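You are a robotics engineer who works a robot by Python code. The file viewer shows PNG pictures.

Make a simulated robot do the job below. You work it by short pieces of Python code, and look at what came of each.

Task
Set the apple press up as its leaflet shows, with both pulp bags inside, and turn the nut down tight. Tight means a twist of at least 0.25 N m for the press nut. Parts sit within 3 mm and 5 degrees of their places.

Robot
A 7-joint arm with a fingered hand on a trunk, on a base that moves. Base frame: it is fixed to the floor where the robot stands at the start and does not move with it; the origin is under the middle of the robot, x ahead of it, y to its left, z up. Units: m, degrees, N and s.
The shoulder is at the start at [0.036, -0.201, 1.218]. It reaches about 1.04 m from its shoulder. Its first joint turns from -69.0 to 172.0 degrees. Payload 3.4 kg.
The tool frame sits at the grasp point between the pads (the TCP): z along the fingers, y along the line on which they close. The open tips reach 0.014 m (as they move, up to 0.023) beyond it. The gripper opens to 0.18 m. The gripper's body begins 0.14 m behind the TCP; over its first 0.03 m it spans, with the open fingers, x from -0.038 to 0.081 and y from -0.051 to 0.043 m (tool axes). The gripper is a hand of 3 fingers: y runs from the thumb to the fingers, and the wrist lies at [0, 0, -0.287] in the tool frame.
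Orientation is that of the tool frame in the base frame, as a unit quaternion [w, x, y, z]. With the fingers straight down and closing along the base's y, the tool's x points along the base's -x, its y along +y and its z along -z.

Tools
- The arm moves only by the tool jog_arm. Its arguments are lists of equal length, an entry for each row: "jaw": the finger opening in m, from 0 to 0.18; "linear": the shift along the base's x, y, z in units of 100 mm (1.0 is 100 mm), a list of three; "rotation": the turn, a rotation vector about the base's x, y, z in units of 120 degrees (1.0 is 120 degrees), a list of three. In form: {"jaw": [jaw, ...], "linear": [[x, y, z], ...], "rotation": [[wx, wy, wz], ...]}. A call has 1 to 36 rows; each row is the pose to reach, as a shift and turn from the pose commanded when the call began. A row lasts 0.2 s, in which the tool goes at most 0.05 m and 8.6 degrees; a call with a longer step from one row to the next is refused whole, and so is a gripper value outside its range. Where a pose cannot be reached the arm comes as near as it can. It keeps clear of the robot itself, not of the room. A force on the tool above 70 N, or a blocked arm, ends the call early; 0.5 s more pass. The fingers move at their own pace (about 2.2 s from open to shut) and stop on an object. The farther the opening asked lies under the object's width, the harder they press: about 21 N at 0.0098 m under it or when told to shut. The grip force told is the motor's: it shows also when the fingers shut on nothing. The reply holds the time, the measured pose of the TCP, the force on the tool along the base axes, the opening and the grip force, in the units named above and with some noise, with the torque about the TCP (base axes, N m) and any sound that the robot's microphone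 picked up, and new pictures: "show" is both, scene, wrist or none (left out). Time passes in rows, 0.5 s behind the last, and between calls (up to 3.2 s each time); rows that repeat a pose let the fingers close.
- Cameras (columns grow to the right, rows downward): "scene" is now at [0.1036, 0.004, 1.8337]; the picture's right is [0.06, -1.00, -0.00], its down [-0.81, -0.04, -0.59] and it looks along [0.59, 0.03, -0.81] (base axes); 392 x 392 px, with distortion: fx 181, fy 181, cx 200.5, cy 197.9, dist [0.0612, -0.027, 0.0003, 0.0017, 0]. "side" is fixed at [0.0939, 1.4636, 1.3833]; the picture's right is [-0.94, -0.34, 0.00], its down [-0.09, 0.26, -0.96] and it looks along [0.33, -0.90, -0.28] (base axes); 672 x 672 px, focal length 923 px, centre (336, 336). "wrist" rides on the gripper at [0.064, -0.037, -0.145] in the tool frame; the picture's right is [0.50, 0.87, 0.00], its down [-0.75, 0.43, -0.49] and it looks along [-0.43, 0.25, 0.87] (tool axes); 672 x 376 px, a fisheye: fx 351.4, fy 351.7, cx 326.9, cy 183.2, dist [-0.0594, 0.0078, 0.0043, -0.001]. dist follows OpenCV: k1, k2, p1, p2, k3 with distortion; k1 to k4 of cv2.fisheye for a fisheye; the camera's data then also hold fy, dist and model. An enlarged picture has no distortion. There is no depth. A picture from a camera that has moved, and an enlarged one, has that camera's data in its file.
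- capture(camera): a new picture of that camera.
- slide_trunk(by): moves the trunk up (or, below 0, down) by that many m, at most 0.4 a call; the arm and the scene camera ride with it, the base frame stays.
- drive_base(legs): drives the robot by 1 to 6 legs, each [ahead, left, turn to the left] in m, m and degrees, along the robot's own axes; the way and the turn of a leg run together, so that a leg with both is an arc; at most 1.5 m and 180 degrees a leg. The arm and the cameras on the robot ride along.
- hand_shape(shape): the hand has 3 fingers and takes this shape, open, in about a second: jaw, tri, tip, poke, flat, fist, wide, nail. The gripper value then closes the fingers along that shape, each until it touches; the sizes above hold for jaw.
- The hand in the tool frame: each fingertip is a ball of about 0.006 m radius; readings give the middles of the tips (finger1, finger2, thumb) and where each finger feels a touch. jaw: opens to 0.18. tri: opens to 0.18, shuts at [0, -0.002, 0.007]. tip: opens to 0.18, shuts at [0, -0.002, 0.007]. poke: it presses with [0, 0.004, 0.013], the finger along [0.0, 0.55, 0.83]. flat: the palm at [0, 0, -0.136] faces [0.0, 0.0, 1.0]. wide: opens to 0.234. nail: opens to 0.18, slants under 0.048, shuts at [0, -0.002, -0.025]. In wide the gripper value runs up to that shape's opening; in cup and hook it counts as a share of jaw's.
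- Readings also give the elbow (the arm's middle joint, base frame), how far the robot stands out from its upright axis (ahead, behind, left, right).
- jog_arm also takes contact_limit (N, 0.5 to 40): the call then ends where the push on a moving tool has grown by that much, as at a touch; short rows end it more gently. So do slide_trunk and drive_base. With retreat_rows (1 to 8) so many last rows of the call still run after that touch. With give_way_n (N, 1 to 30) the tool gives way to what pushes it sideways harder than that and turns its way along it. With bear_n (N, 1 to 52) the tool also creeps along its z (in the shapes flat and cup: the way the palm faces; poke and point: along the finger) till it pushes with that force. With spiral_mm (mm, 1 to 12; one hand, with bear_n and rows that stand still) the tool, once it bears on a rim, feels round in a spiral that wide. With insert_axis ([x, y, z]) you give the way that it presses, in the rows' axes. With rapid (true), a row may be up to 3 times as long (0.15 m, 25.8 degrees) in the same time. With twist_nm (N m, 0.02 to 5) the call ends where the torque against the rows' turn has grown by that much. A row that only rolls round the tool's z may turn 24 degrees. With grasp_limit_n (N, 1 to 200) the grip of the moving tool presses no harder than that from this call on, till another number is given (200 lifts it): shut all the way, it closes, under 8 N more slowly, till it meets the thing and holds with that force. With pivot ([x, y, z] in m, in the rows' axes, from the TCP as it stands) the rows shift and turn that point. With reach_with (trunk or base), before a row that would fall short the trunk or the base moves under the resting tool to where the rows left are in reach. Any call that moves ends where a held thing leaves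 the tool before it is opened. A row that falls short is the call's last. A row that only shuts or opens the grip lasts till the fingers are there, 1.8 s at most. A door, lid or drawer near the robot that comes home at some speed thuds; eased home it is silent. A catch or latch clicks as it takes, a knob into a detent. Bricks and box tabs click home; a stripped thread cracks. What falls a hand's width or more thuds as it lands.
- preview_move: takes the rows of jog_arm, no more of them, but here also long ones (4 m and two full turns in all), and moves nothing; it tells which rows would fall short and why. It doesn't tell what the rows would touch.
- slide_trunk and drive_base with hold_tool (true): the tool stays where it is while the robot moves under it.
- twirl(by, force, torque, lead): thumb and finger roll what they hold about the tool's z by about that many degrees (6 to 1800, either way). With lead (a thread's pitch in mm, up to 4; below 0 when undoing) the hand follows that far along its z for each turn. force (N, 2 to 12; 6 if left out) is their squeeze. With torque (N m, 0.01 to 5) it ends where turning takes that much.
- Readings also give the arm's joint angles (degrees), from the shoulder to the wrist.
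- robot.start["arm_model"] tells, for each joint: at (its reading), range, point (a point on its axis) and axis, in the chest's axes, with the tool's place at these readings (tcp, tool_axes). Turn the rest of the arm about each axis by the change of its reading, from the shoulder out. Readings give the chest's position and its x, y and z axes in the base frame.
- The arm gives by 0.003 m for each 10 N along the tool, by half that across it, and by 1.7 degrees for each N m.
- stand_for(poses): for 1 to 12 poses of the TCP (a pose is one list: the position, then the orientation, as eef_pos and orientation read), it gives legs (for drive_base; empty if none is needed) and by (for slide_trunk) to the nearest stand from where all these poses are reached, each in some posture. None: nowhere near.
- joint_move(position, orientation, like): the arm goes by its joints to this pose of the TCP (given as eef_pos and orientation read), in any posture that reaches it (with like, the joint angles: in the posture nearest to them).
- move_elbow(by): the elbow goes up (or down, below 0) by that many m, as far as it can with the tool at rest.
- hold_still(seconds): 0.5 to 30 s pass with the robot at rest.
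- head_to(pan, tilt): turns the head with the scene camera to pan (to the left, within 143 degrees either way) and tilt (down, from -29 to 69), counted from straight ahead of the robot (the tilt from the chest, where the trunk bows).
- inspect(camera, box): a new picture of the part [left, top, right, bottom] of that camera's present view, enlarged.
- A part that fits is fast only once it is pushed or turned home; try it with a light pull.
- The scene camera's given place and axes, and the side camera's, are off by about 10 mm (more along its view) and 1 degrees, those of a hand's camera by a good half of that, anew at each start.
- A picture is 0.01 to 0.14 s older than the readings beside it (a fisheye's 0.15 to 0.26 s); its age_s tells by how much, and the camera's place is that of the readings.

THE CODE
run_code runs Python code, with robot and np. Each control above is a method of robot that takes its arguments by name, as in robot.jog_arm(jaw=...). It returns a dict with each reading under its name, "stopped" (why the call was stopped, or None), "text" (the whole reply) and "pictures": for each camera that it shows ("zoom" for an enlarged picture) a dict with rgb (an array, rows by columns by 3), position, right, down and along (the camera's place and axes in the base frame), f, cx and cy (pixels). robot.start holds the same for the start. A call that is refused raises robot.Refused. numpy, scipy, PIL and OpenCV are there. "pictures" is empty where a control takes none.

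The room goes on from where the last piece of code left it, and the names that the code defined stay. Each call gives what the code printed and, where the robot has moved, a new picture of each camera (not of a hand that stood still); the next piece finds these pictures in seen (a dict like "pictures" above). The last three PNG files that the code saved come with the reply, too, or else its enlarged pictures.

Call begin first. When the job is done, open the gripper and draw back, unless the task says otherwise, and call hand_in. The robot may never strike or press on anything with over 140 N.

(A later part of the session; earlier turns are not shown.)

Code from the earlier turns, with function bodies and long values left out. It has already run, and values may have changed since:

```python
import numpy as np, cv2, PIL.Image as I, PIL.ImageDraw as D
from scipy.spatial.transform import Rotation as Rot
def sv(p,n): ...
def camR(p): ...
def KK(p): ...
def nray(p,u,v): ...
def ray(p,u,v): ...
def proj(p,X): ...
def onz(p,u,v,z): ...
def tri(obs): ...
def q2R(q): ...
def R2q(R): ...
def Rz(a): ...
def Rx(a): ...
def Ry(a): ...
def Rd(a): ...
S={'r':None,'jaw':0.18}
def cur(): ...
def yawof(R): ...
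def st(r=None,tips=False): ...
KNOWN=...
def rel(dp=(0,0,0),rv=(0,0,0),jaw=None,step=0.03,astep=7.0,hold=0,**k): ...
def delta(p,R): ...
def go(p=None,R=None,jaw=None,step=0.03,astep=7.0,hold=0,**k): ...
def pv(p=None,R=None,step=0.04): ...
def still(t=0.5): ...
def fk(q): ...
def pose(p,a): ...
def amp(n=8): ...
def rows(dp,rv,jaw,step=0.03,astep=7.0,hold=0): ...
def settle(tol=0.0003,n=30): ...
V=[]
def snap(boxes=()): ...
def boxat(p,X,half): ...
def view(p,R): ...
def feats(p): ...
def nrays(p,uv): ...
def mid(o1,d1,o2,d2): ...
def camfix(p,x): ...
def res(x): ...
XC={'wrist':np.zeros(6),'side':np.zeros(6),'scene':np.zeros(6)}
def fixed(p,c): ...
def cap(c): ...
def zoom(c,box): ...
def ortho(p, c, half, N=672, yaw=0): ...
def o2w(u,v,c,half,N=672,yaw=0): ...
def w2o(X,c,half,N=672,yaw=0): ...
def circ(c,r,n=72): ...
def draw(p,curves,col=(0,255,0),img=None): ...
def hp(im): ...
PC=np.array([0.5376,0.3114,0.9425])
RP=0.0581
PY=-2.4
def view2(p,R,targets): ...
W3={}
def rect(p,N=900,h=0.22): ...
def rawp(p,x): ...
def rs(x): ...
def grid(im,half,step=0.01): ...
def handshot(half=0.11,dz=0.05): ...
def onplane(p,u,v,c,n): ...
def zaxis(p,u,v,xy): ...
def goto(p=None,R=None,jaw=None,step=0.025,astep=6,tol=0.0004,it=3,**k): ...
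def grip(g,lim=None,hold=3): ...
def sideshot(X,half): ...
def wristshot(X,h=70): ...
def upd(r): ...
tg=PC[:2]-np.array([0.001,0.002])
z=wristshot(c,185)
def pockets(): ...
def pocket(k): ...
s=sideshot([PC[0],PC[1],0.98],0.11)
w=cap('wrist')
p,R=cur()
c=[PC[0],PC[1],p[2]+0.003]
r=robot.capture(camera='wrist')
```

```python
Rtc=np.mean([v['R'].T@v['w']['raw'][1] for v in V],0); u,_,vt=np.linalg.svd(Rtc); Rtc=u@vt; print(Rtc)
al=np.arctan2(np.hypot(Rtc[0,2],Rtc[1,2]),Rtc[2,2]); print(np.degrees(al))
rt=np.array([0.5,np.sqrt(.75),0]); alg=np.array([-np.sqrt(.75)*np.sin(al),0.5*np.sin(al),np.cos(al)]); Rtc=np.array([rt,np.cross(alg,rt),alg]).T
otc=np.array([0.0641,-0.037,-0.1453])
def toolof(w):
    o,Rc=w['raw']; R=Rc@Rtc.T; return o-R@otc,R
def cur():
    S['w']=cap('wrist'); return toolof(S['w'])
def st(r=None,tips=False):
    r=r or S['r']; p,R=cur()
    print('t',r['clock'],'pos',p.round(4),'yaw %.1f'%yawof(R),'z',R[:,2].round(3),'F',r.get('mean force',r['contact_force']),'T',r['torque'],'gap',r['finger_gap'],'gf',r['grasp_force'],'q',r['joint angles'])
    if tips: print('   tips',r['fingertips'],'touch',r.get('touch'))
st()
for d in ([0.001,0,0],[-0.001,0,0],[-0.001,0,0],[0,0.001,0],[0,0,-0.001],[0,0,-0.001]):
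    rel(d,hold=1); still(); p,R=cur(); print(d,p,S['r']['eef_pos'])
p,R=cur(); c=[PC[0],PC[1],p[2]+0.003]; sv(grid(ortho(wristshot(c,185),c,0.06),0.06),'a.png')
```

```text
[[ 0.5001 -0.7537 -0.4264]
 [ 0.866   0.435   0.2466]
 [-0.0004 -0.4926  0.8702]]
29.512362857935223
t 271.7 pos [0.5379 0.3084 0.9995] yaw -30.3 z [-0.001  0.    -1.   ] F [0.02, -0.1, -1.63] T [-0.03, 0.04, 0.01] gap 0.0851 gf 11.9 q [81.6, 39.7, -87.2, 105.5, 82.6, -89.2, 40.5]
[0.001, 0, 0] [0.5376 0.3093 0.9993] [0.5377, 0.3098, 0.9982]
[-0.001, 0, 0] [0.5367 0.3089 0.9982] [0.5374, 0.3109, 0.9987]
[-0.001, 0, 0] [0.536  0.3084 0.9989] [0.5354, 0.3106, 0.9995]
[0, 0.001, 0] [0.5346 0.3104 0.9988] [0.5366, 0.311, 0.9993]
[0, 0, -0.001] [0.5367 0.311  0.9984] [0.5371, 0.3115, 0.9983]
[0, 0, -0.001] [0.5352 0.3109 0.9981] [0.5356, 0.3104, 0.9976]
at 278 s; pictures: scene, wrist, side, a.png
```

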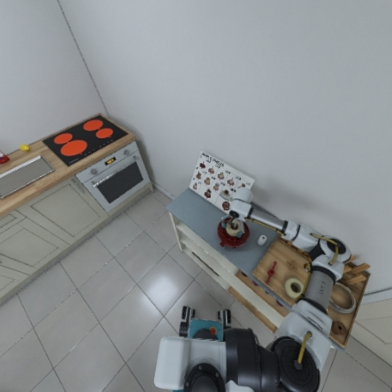

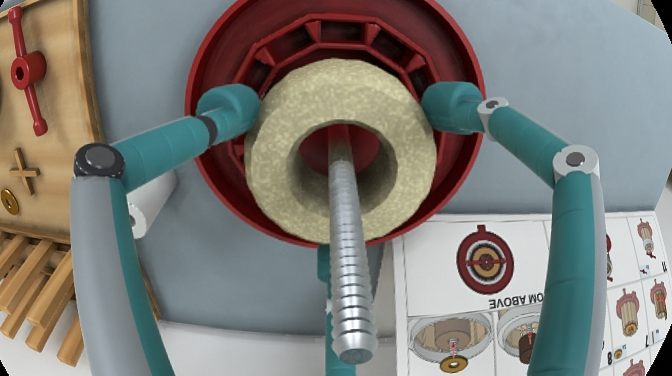

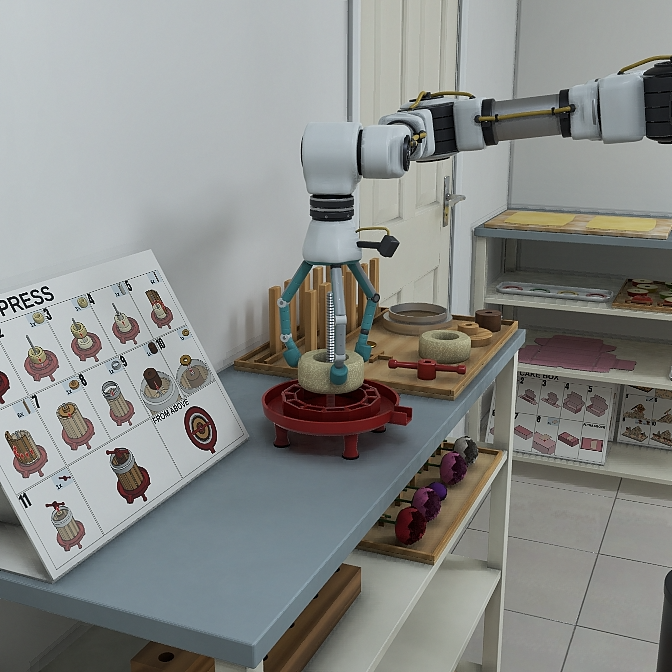

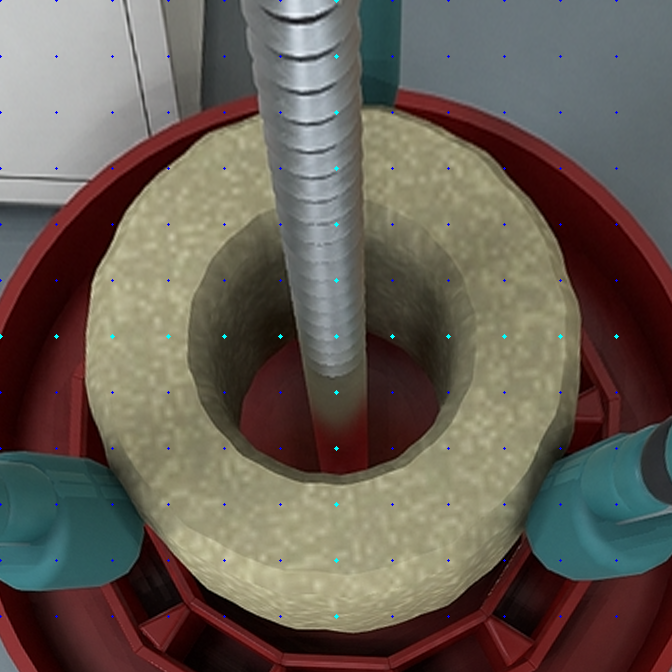

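```python
def ringview():
    w=cap('wrist'); z=zoom('wrist',[250,0,430,110]); return z,toolof(w)[0],np.array(S['r']['eef_pos'])
cR=[PC[0]-0.06,PC[1],PC[2]]
def gray(im): return im.astype(np.float32)[...,0]
z0,p0,e0=ringview(); O0=ortho(z0,cR,0.03,300); cum=np.zeros(3)
tpl=hp(O0)[130:260,40:260]
def shift(O):
    m=cv2.matchTemplate(hp(O),tpl,cv2.TM_CCOEFF_NORMED); v,u=np.unravel_index(m.argmax(),m.shape)
    du=0.5*(m[v,u-1]-m[v,u+1])/(m[v,u-1]-2*m[v,u]+m[v,u+1]); dv=0.5*(m[v-1,u]-m[v+1,u])/(m[v-1,u]-2*m[v,u]+m[v+1,u])
    return np.array([-(v+dv-130),-(u+du-40)])*0.2,m.max()
for d in ([0.001,0,0],[0.001,0,0],[0,-0.001,0],[0,-0.001,0],[-0.001,0,0],[-0.001,0,0],[0,0.001,0],[0,0.001,0],[0,0,0]):
    rel(d,hold=1); still(); cum+=d; z1,p1,e1_=ringview(); sh,q=shift(ortho(z1,cR,0.03,300))
    print('cmd',cum[:2]*1000,'cam',((p1-p0)*1000).round(1),'eef',((e1_-e0)*1000).round(1),'true~',((p1-p0)[:2]*1000-sh).round(2),round(float(q),2))
sv(O0,'a.png')
```

```text
cmd [1. 0.] cam [ 1.9 -1.4 -1.4] eef [ 2.  -0.3  0. ] true~ [ 1.03 -1.07] 0.95
cmd [2. 0.] cam [ 3.4 -0.7 -2.1] eef [ 2.9  0.8 -1.5] true~ [ 2.09 -0.32] 0.94
cmd [ 2. -1.] cam [ 1.9 -1.4 -1.4] eef [ 2.3  0.1 -1.5] true~ [ 1.67 -0.88] 0.96
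cmd [ 2. -2.] cam [ 2.6 -3.8 -1.6] eef [ 2.7 -2.2 -0.9] true~ [ 1.69 -2.4 ] 0.95
cmd [ 1. -2.] cam [ 0.5 -2.3 -1.9] eef [ 2.1 -1.3 -1.2] true~ [ 0.96 -2.22] 0.96
cmd [ 0. -2.] cam [ 0.5 -3.3 -0.7] eef [ 0.8 -2.8 -1.1] true~ [ 0.08 -2.97] 0.98
cmd [ 0. -1.] cam [ 0.2 -3.2 -0.6] eef [ 1.1 -1.3  0.7] true~ [ 0.47 -1.62] 0.98
cmd [0. 0.] cam [ 0.8 -1.  -1.4] eef [-0.1  0.5 -0.3] true~ [-0.27 -0.37] 0.96
cmd [0. 0.] cam [ 0.9 -1.1 -1.4] eef [ 0.   0.4 -0.3] true~ [-0.13 -0.43] 0.98
at 288 s; pictures: scene, wrist, side, a.png
```

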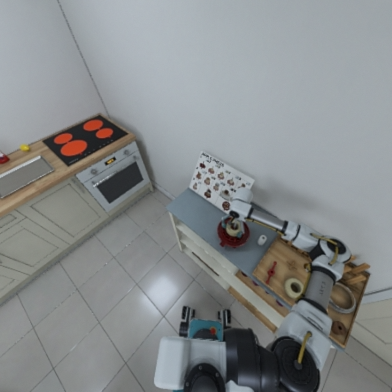

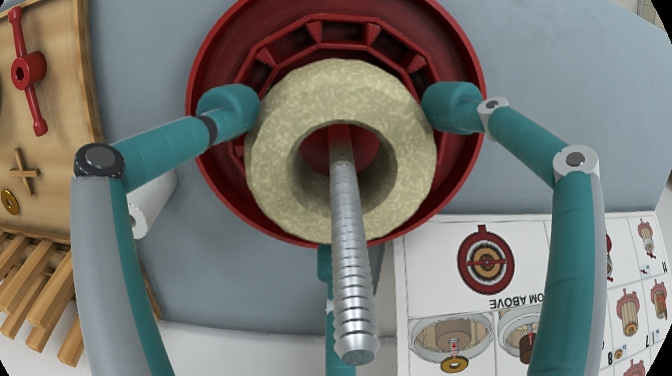

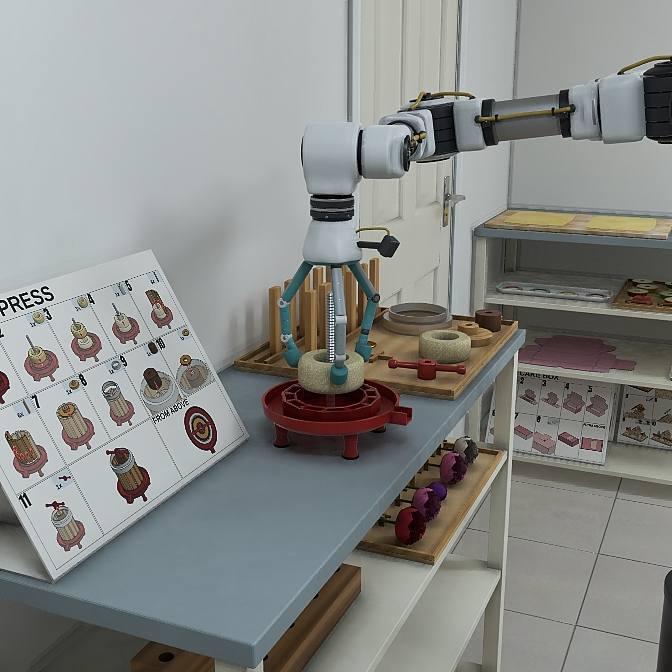

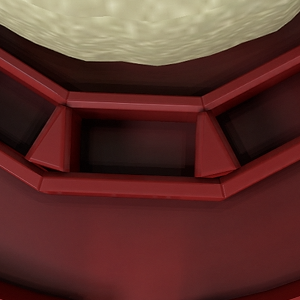

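```python
lib7='''
def meas():
    w=cap('wrist'); S['w']=w; p,R=toolof(w); e=np.array(S['r']['eef_pos']); Re=q2R(S['r']['orientation'])
    return (p+e)/2, Rot.from_matrix([R,Re]).mean().as_matrix()
def kupd():
    p,R=meas(); k=S['var']/(S['var']+0.0006**2); e=p-S['p']
    if np.linalg.norm(e)>0.004 and k<0.99: print('  [jump]',e); k=1; S['var']=1
    S['p']=S['p']+k*e; S['R']=Rot.from_rotvec(k*Rot.from_matrix(R@S['R'].T).as_rotvec()).as_matrix()@S['R']
    S['var']=1/(1/S['var']+1/0.0006**2)
def sync(): S['var']=1.; S['p'],S['R']=meas(); S['var']=0.0006**2
def cur(): return S['p'].copy(),S['R'].copy()
def jog(rw,**k):
    r=upd(robot.jog_arm(**rw,**k)); dp=np.array(rw['linear'][-1])/10; rv=np.radians(np.array(rw['rotation'][-1])*120)
    S['jaw']=rw['jaw'][-1]
    if r['stopped'] or any(x in k for x in ('bear_n','give_way_n','spiral_mm','pivot','twist_nm')): sync()
    else:
        S['p']=S['p']+dp; S['R']=Rot.from_rotvec(rv).as_matrix()@S['R']; d=np.linalg.norm(dp)
        if d>0.0004 or np.linalg.norm(rv)>0.01:
            S['var']+=0.00005**2+(0.001*d)**2; kupd()
    return r
def rel(dp=(0,0,0),rv=(0,0,0),jaw=None,step=0.025,astep=6.0,hold=0,**k):
    return jog(rows(dp,np.radians(rv),S['jaw'] if jaw is None else jaw,step,astep,hold),**k)
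def go(p=None,R=None,jaw=None,step=0.025,astep=6.0,hold=0,**k):
    dp,rv=delta(p,R); return rel(dp,np.degrees(rv),jaw,step,astep,hold,**k)
def goto(p=None,R=None,jaw=None,step=0.025,astep=6,**k):
    r=go(p,R,jaw,step,astep,hold=1,**k)
    if r['stopped']: return r
    dp,rv=delta(p,R)
    if np.linalg.norm(dp)>0.006 or np.degrees(np.linalg.norm(rv))>3: print('FAR OFF',dp,np.degrees(rv),r['joint angles']); return r
    if np.linalg.norm(dp)>0.0004 or np.degrees(np.linalg.norm(rv))>0.2: r=rel(dp,np.degrees(rv))
    return still(0.5)
def truew(z):
    # picture with the camera placed by the filtered tool pose
    p,R=cur(); q=dict(z); q['raw']=(p+R@otc,R@Rtc); return rawp(q,XC['wrist'])
def wristshot(X,h=70): return truew(zoom('wrist',boxat(S['w'],X,h)))
'''
exec(lib7); open('lib7.py','w').write(lib7)
sync(); S['p']=np.array([0.5358,0.3101,0.9975]); S['var']=0.0003**2; st()
r=go([0.5362,0.3103,0.955],Rd(-30),step=0.002,contact_limit=3); r=still(); st(tips=True)
sv(sideshot([PC[0],PC[1],1.01],0.11),'a.png')
```

```text
t 287.5 pos [0.5358 0.3101 0.9975] yaw -30.2 z [-0.001  0.002 -1.   ] F [-0.27, -0.32, -1.79] T [0.01, 0.04, -0.02] gap 0.0852 gf 12.3 q [81.3, 39.6, -87.1, 105.5, 82.4, -89.2, 40.7]
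  [stopped] stopped in row 22: the force on the tool changed by as much as was asked; the commanded pose now lies on the row's line, as far along as the tool got [0.5374, 0.31, 0.96]
  [extra] {'stopped in row 22': "the force on the tool changed by as much as was asked; the commanded pose now lies on the row's line, as far along as the tool got"}
t 292.9 pos [0.5368 0.3098 0.9604] yaw -30.2 z [-0.001  0.002 -1.   ] F [-0.06, -0.14, -1.32] T [-0.03, 0.04, -0.02] gap 0.0853 gf 11.7 q [79.4, 39.2, -89.5, 104.3, 80.0, -86.0, 40.2]
   tips [[0.0431, 0.0255, 0.0072], [-0.0444, 0.026, 0.0076], [-0.0001, -0.0474, 0.0072]] touch [[0.0398, 0.0221, 0.0073], [-0.0401, 0.0241, 0.0075], [0.0008, -0.0436, 0.0074]]
at 293 s; pictures: scene, wrist, side, a.png
```

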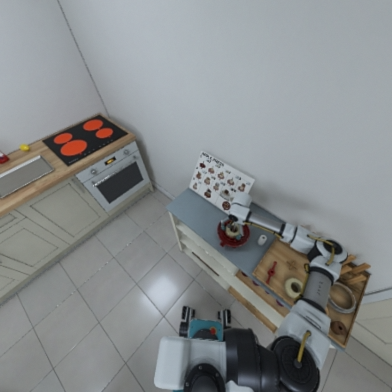

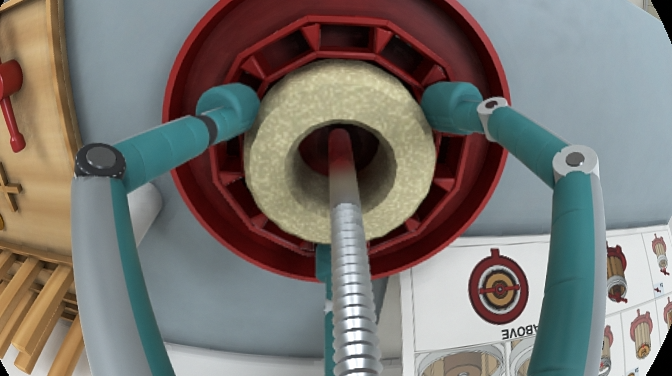

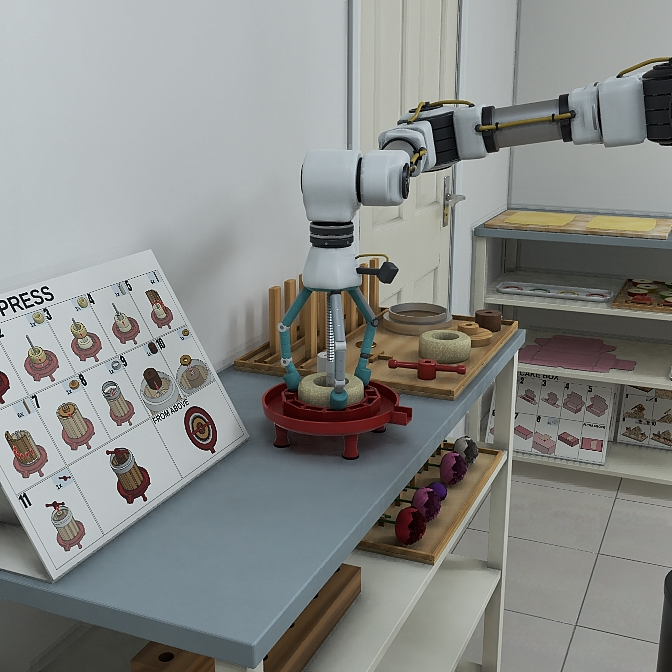

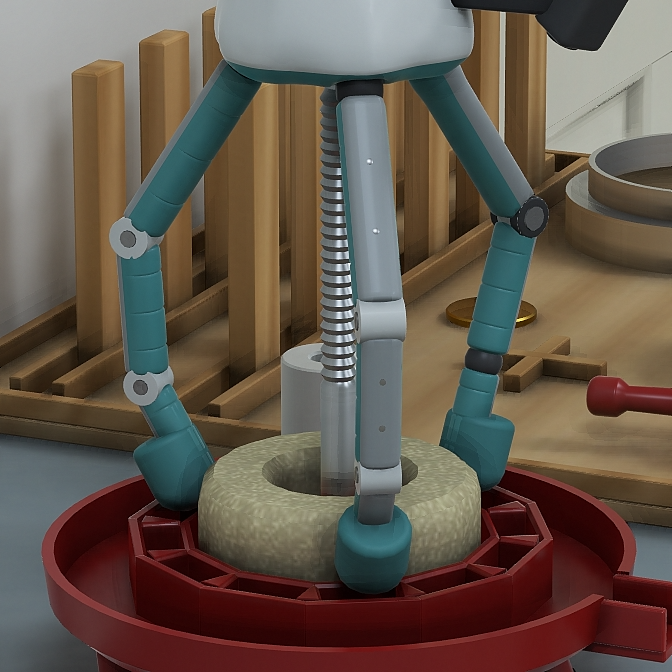

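```python
def upd(r):
    if 'eef_pos' in r: S['r']=r
    if r.get('stopped'): print('  [stopped]',r['stopped'][:110],r.get('eef_pos'))
    ex={k:v for k,v in r.items() if k not in KNOWN+['mean force','touch'] and not k.startswith('stopped')}
    if ex: print('  [extra]',ex)
    return r
rel([0,0,0.001]); grip(0.105); rel([0,0,0.02],step=0.007); go([0.5365,0.3103,1.14]); still()
c=[PC[0],PC[1],0.9645]; sv(grid(ortho(wristshot(c,70),c,0.07),0.07),'a.png')
bag2=W3['bag2'].copy()
pv([bag2[0],bag2[1],1.05],Rd(-30))
```

```text
every row is in reach
fingertips at the last pose, as now bent (base frame): [[0.442, -0.044, 1.043], [0.53, -0.095, 1.043], [0.442, -0.146, 1.043]]
at 299 s; pictures: scene, wrist, side, a.png
```

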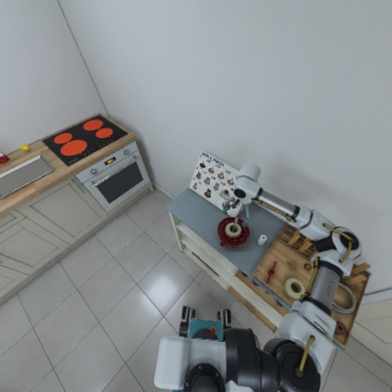

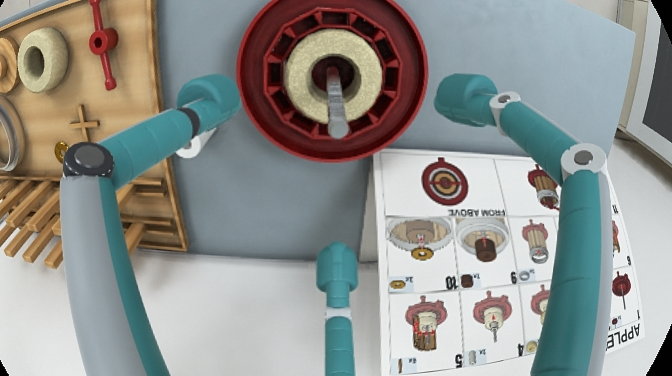

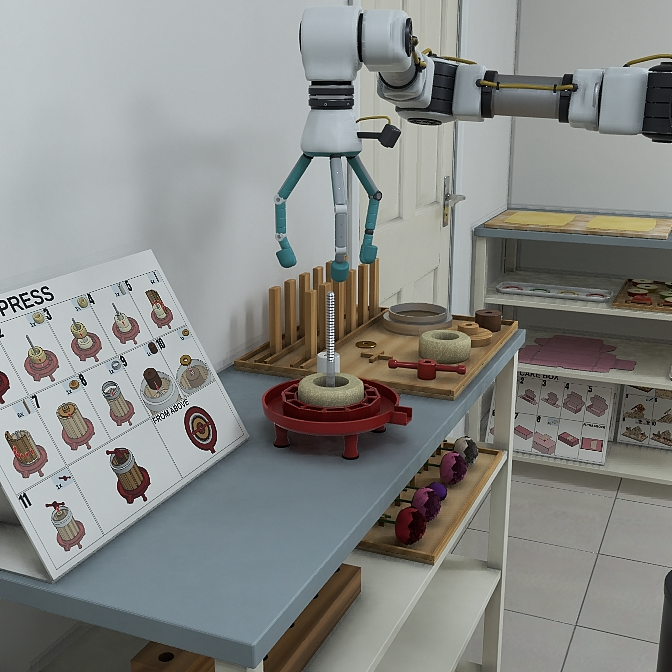

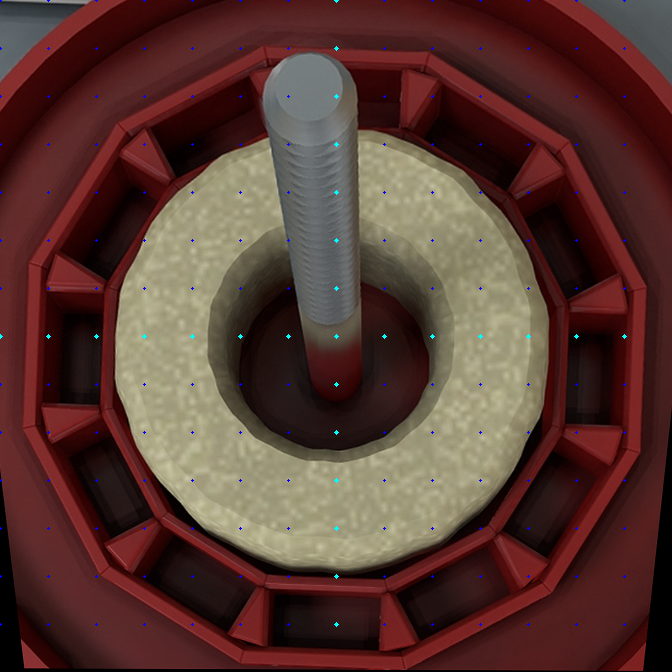

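```python
go([0.50,0.10,1.14]); goto([bag2[0],bag2[1],1.04],Rd(-30),jaw=0.11); st(); pv([bag2[0],bag2[1],0.92])
goto([bag2[0],bag2[1],0.965],Rd(-30)); st()
sv(grid(ortho(wristshot(bag2,150),bag2,0.08),0.08),'a.png')
```

```text
t 306.9 pos [ 0.4717 -0.0943  1.0404] yaw -29.9 z [-0.  0. -1.] F [0.26, -0.12, 0.32] T [0.01, -0.04, -0.02] gap 0.1093 gf 0.0 q [80.6, 105.0, -83.2, 144.4, 89.0, -86.6, 14.0]
every row is in reach
fingertips at the last pose, as now bent (base frame): [[0.441, -0.043, 0.912], [0.533, -0.096, 0.912], [0.441, -0.149, 0.912]]
t 309.3 pos [ 0.4717 -0.095   0.9649] yaw -30.0 z [ 0.  0. -1.] F [-0.02, -0.17, -0.07] T [-0.02, 0.02, 0.0] gap 0.1093 gf 0.1 q [72.4, 103.1, -92.1, 142.5, 76.3, -75.2, 15.6]
at 309 s; pictures: scene, wrist, side, a.png
```

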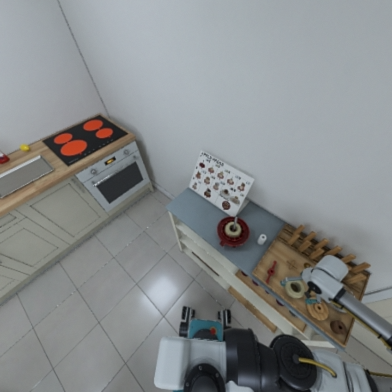

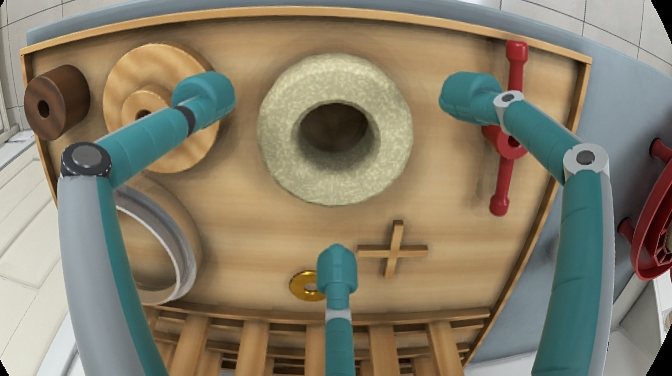

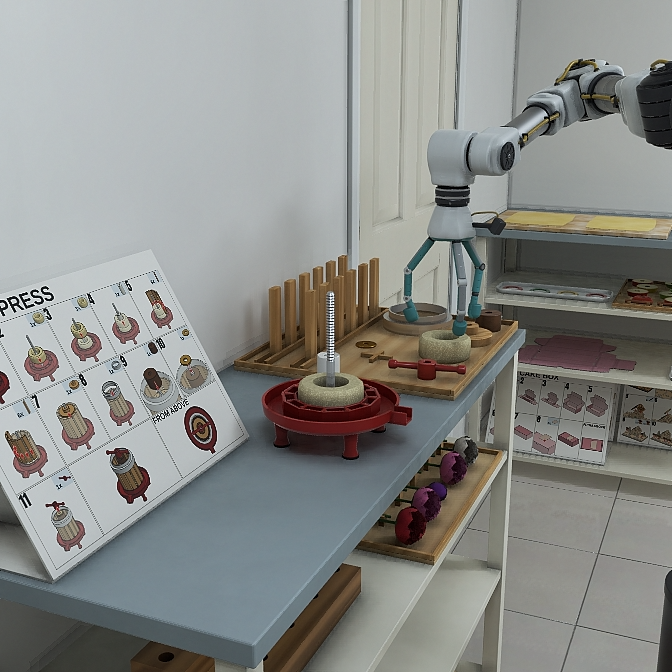

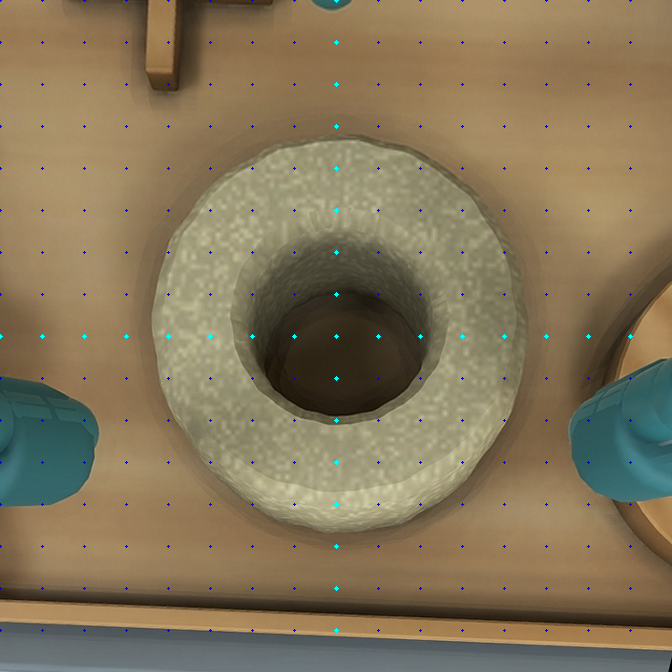

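```python
bag2=np.array([0.4752,-0.0953,0.9266])
go([bag2[0],bag2[1],0.955],Rd(-30)); r=go([bag2[0],bag2[1],0.9235],Rd(-30),step=0.005,contact_limit=4); still(); st()
sv(grid(ortho(wristshot(bag2,170),bag2,0.08),0.08),'a.png')
```

```text
t 312.5 pos [ 0.4752 -0.0956  0.9235] yaw -30.0 z [-0. -0. -1.] F [0.12, -0.28, 0.16] T [-0.01, -0.02, -0.02] gap 0.1093 gf 0.1 q [68.3, 100.4, -96.1, 139.5, 70.3, -69.4, 16.9]
at 312 s; pictures: scene, wrist, side, a.png
```

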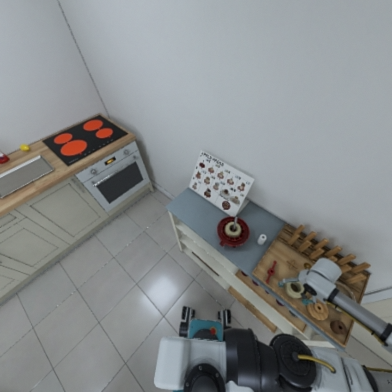

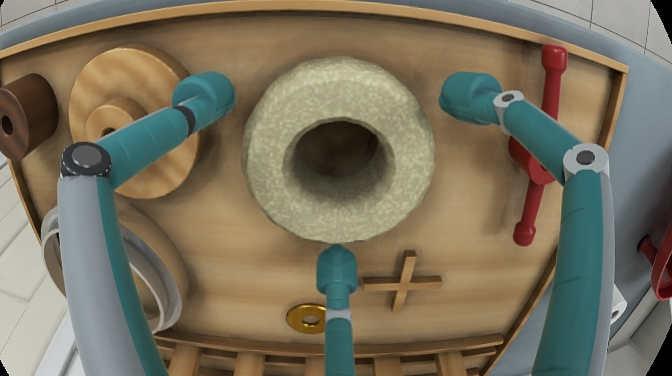

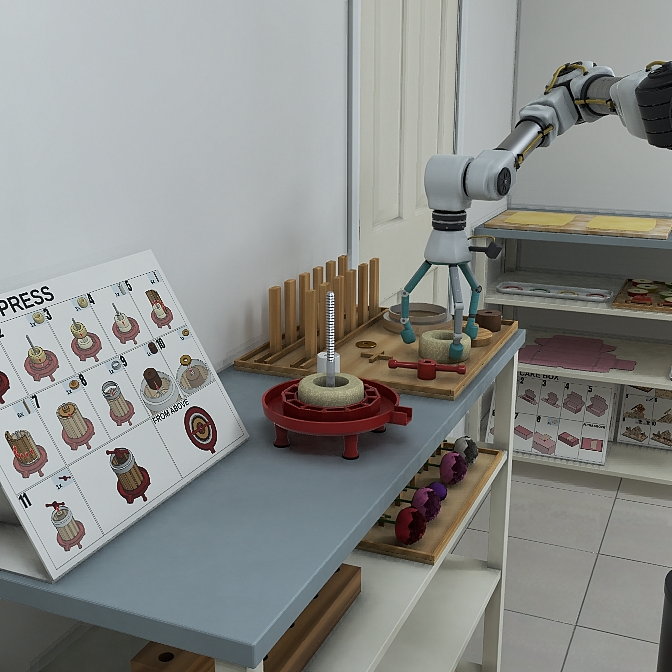

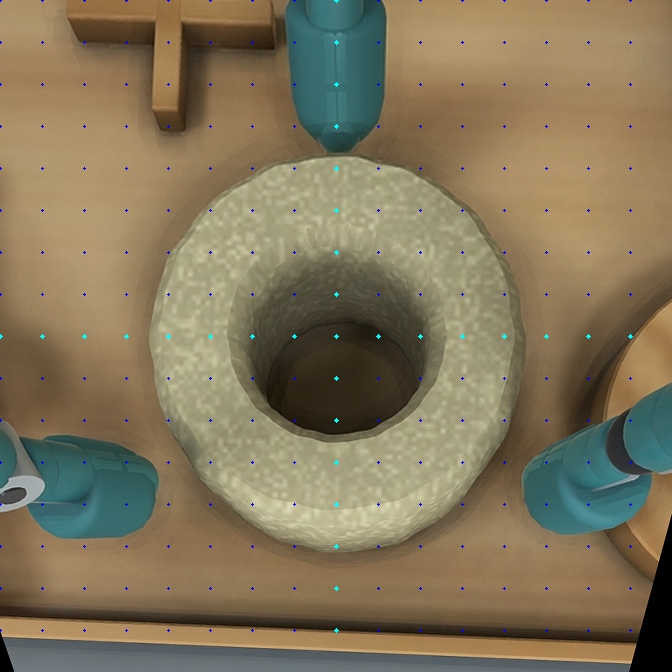

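```python
grip(0.07,lim=12); still(); st(tips=True)
rel([0,0,0.02],step=0.005); r=still(); print(r['mean force'],r['finger_gap'])
assert r['finger_gap']>0.08
go([0.50,-0.085,1.05],step=0.02); go([0.53,0.10,1.16],step=0.02); goto([0.5365,0.3098,1.15],Rd(-30),step=0.02); st(tips=True)
r=go([0.5365,0.3098,1.02],Rd(-30),step=0.008,contact_limit=4); still(); st()
p,R=cur(); c=[PC[0],PC[1],p[2]+0.003]; sv(grid(ortho(wristshot(c,185),c,0.06),0.06),'a.png'); sv(sideshot([PC[0],PC[1],0.99],0.09),'b.png')
```

```text
t 314.5 pos [ 0.4752 -0.0956  0.9235] yaw -30.0 z [-0. -0. -1.] F [-0.68, -0.21, -0.17] T [0.03, -0.02, 0.0] gap 0.0866 gf 11.8 q [68.3, 100.4, -96.2, 139.5, 70.3, -69.4, 16.9]
   tips [[0.0431, 0.0252, 0.0069], [-0.0437, 0.0248, 0.0067], [0.0, -0.0494, 0.007]] touch [[0.0397, 0.0242, 0.0067], [-0.0408, 0.0227, 0.007], [0.0007, -0.0458, 0.0069]]
[0.09, 0.03, -2.12] 0.0866
t 327.4 pos [0.5366 0.3098 1.1499] yaw -30.0 z [ 0. -0. -1.] F [0.21, -0.13, -1.86] T [-0.01, -0.03, 0.01] gap 0.0868 gf 11.7 q [88.5, 37.4, -72.0, 104.1, 92.5, -106.9, 41.2]
   tips [[0.0431, 0.0252, 0.0069], [-0.0427, 0.0249, 0.007], [0.0007, -0.05, 0.0068]] touch [[0.0398, 0.0239, 0.007], [-0.0413, 0.0241, 0.0076], [0.0007, -0.0456, 0.0066]]
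t 333.6 pos [0.5366 0.31   1.0198] yaw -30.0 z [-0. -0. -1.] F [-0.48, -0.12, -1.96] T [0.01, 0.0, 0.01] gap 0.0868 gf 11.6 q [78.8, 39.0, -80.4, 105.7, 81.8, -94.7, 39.9]
at 334 s; pictures: scene, wrist, side, a.png, b.png
```

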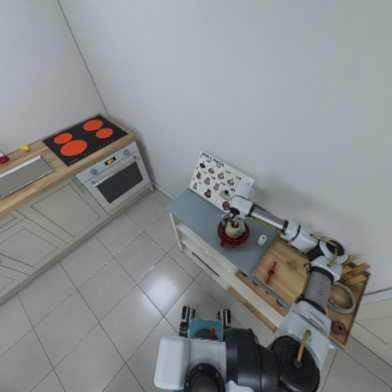

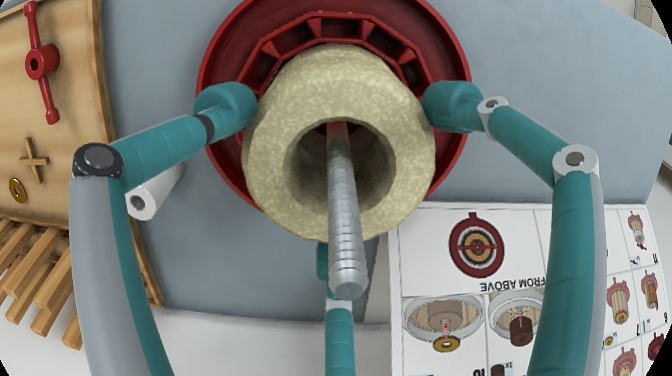

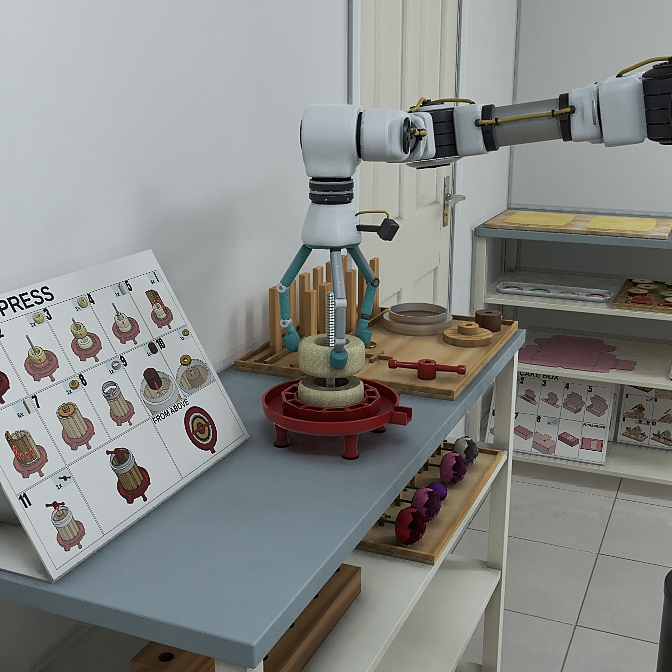

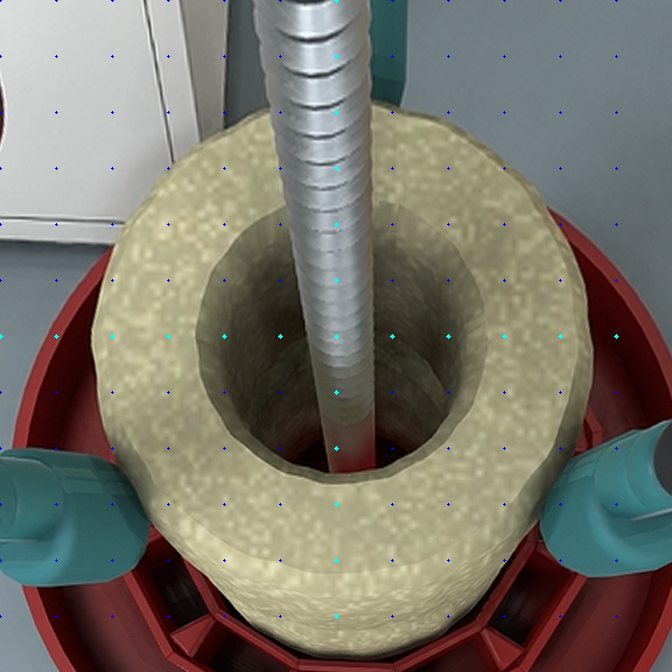

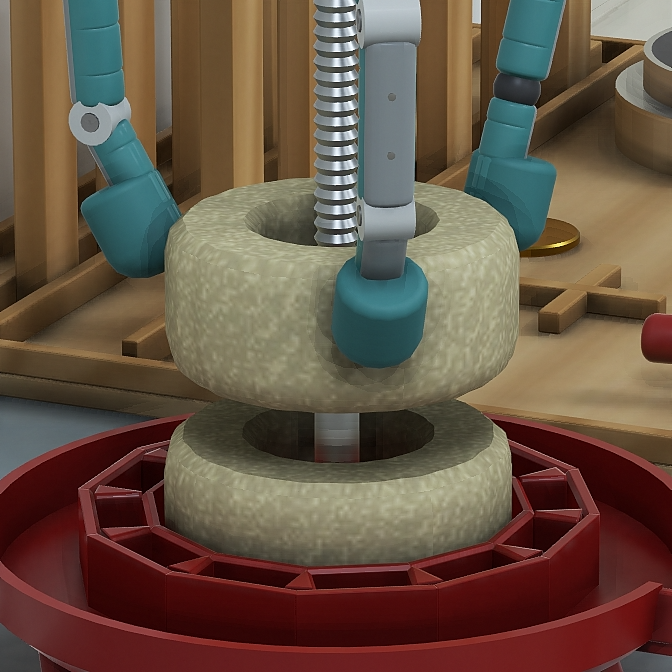

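```python
r=go([0.5377,0.3105,1.012],Rd(-30)); r=go([0.5377,0.3105,0.995],Rd(-30),step=0.002,contact_limit=3); still(); st()
grip(0.105); rel([0,0,0.02],step=0.007); go([0.5375,0.3105,1.14]); still()
c=[PC[0],PC[1],1.004]; sv(grid(ortho(wristshot(c,80),c,0.07),0.07),'a.png'); sv(sideshot([PC[0],PC[1],0.99],0.09),'b.png')
sl=W3['sleeve'].copy()
go([sl[0],sl[1],1.13],jaw=0.06); goto([sl[0],sl[1],0.985],Rd(-30)); st()
sv(grid(ortho(wristshot(sl,80),sl,0.04),0.04),'c.png')
```

```text
[stopped] stopped in row 9: the force on the tool changed by as much as was asked; the commanded pose now lies on the ro [0.5375, 0.3107, 1.0001]
t 337.3 pos [0.5371 0.3106 1.0005] yaw -30.4 z [-0.002 -0.    -1.   ] F [-0.17, 0.32, -0.61] T [-0.03, -0.04, 0.01] gap 0.0868 gf 11.7 q [77.1, 38.9, -81.0, 105.0, 80.1, -93.4, 39.9]
t 348.3 pos [0.6043 0.1494 0.985 ] yaw -30.0 z [ 0.001 -0.002 -1.   ] F [-0.09, -0.04, 0.27] T [-0.02, 0.0, 0.03] gap 0.0584 gf 0.1 q [70.8, 59.2, -76.1, 110.9, 79.3, -91.2, 24.8]
at 348 s; pictures: scene, wrist, side, a.png, b.png, c.png
```

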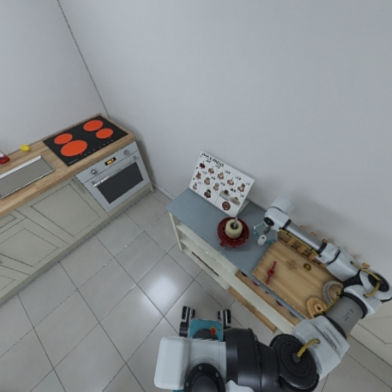

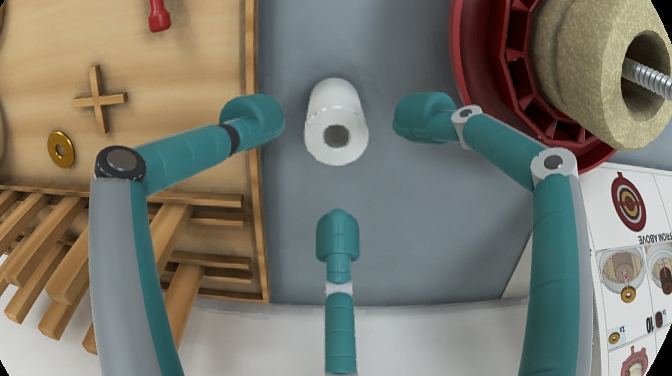

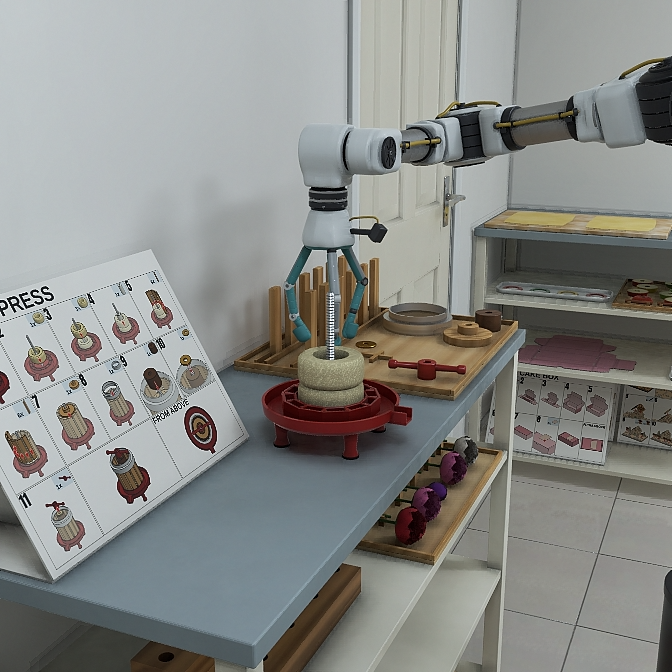

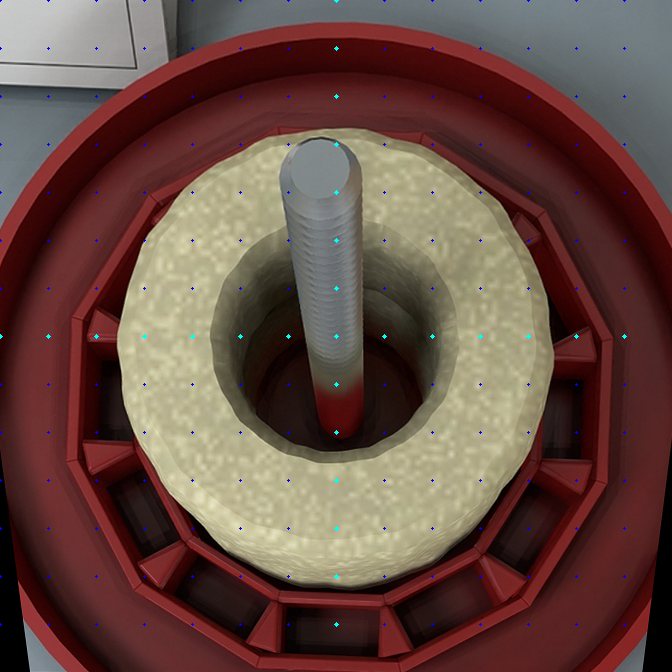

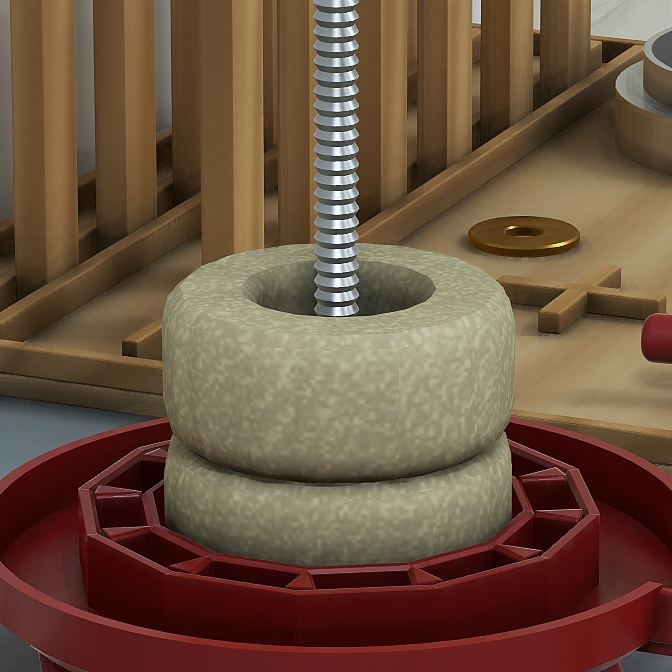

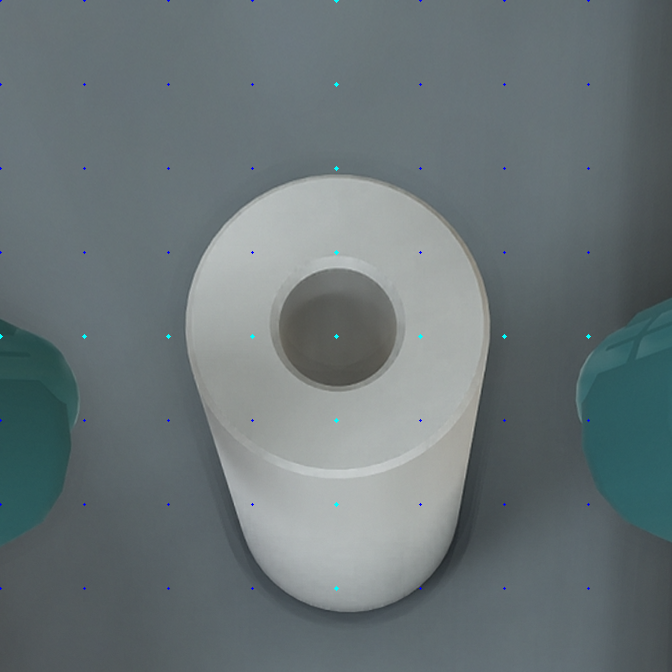

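```python
sl=np.array([0.6054,0.1493,0.9472])
r=go([sl[0],sl[1],0.9475],Rd(-30),step=0.005,contact_limit=4); still(); st()
sv(grid(ortho(wristshot(sl,110),sl,0.04),0.04),'a.png')
assert not r['stopped']
grip(0.02,lim=10); still(); st(tips=True)
rel([0,0,0.02],step=0.005); r=still(); st()
p,R=cur(); sv(sideshot(p-[0,0,0.02],0.08),'b.png')
```

```text
t 350.9 pos [0.6054 0.1491 0.9476] yaw -30.0 z [ 0.    -0.001 -1.   ] F [0.05, 0.33, 0.16] T [0.0, 0.01, 0.0] gap 0.0584 gf 0.0 q [67.3, 58.6, -77.3, 109.2, 76.1, -87.7, 24.0]
t 353.0 pos [0.6054 0.1491 0.9476] yaw -30.0 z [ 0.    -0.001 -1.   ] F [0.3, -0.21, 0.04] T [-0.01, -0.03, 0.02] gap 0.0322 gf 9.7 q [67.3, 58.7, -77.4, 109.2, 76.1, -87.7, 24.0]
   tips [[0.0179, 0.01, 0.0072], [-0.0185, 0.0111, 0.0076], [0.001, -0.0199, 0.0057]] touch [[0.0135, 0.0089, 0.0069], [-0.0151, 0.0084, 0.0068], [-0.0011, -0.016, 0.006]]
t 354.8 pos [0.6054 0.149  0.9675] yaw -29.9 z [ 0.001 -0.002 -1.   ] F [-0.11, -0.32, -1.07] T [0.0, 0.01, 0.02] gap 0.0324 gf 10.0 q [68.8, 58.9, -76.2, 110.1, 77.7, -89.8, 24.4]
at 355 s; pictures: scene, wrist, side, a.png, b.png
```

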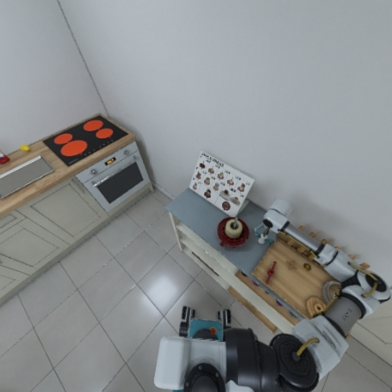

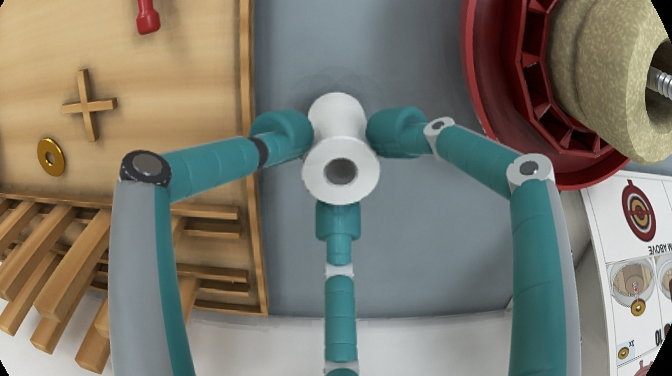

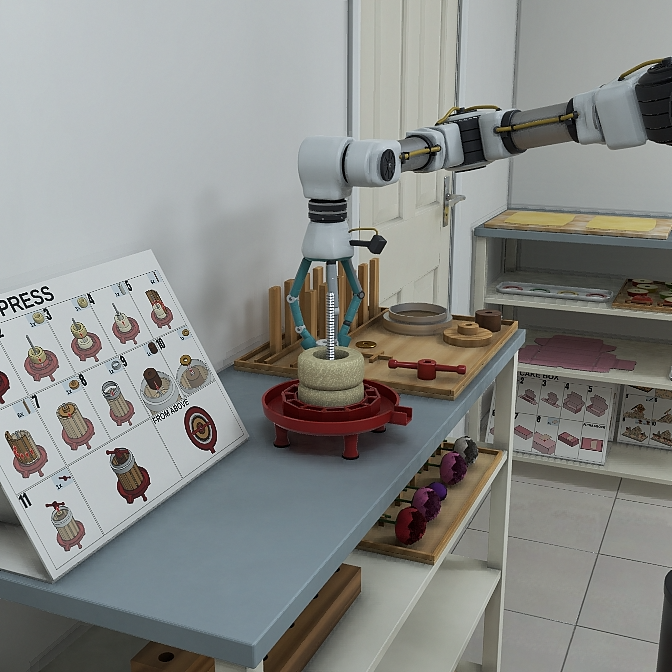

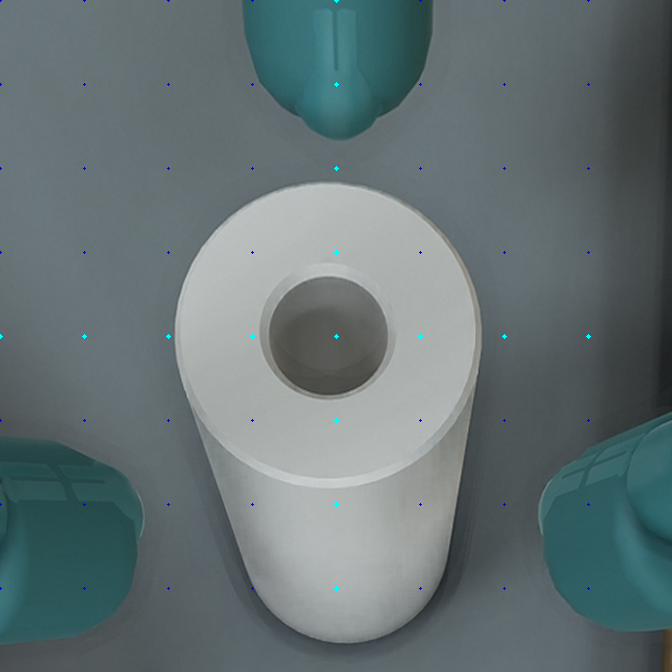

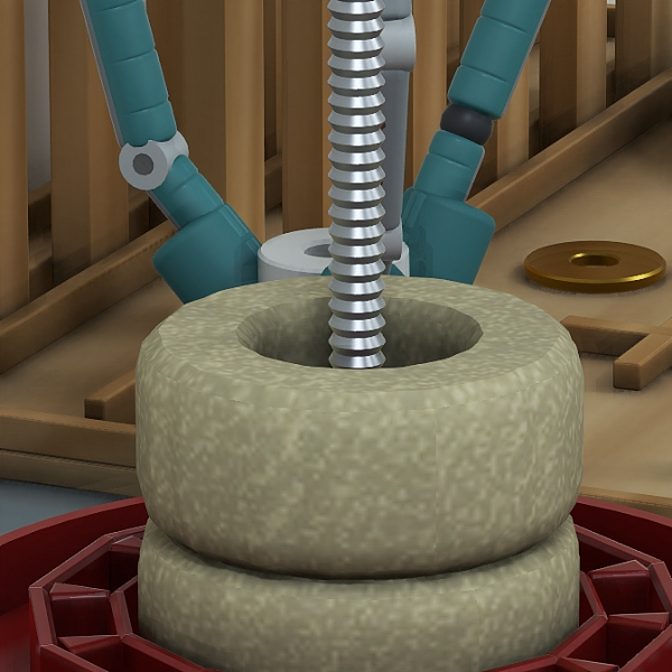

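```python
go([0.605,0.15,1.185],step=0.02); goto([PC[0],PC[1],1.175],Rd(-30),step=0.02); st(tips=True)
p,R=cur(); SP=np.array([PC[0],PC[1],1.095])
cv=[circ([PC[0],PC[1],p[2]-0.0003],0.018),circ([PC[0],PC[1],p[2]-0.0703],0.018),circ(SP,0.004)]
sv(draw(wristshot(p-[0,0,0.03],75),cv),'a.png'); sv(draw(sideshot([PC[0],PC[1],1.13],0.06),cv),'b.png')
```

```text
t 362.9 pos [0.5378 0.3115 1.1748] yaw -30.0 z [ 0.     0.002 -1.   ] F [-0.04, -0.12, -0.24] T [0.0, 0.03, 0.04] gap 0.0316 gf 9.9 q [88.6, 36.7, -69.9, 103.1, 92.7, -108.7, 40.9]
   tips [[0.0172, 0.0105, 0.0063], [-0.0185, 0.0111, 0.0076], [-0.0001, -0.02, 0.0072]] touch [[0.0132, 0.0087, 0.0073], [-0.0157, 0.0098, 0.0074], [-0.0011, -0.0159, 0.0068]]
at 363 s; pictures: scene, wrist, side, a.png, b.png
```

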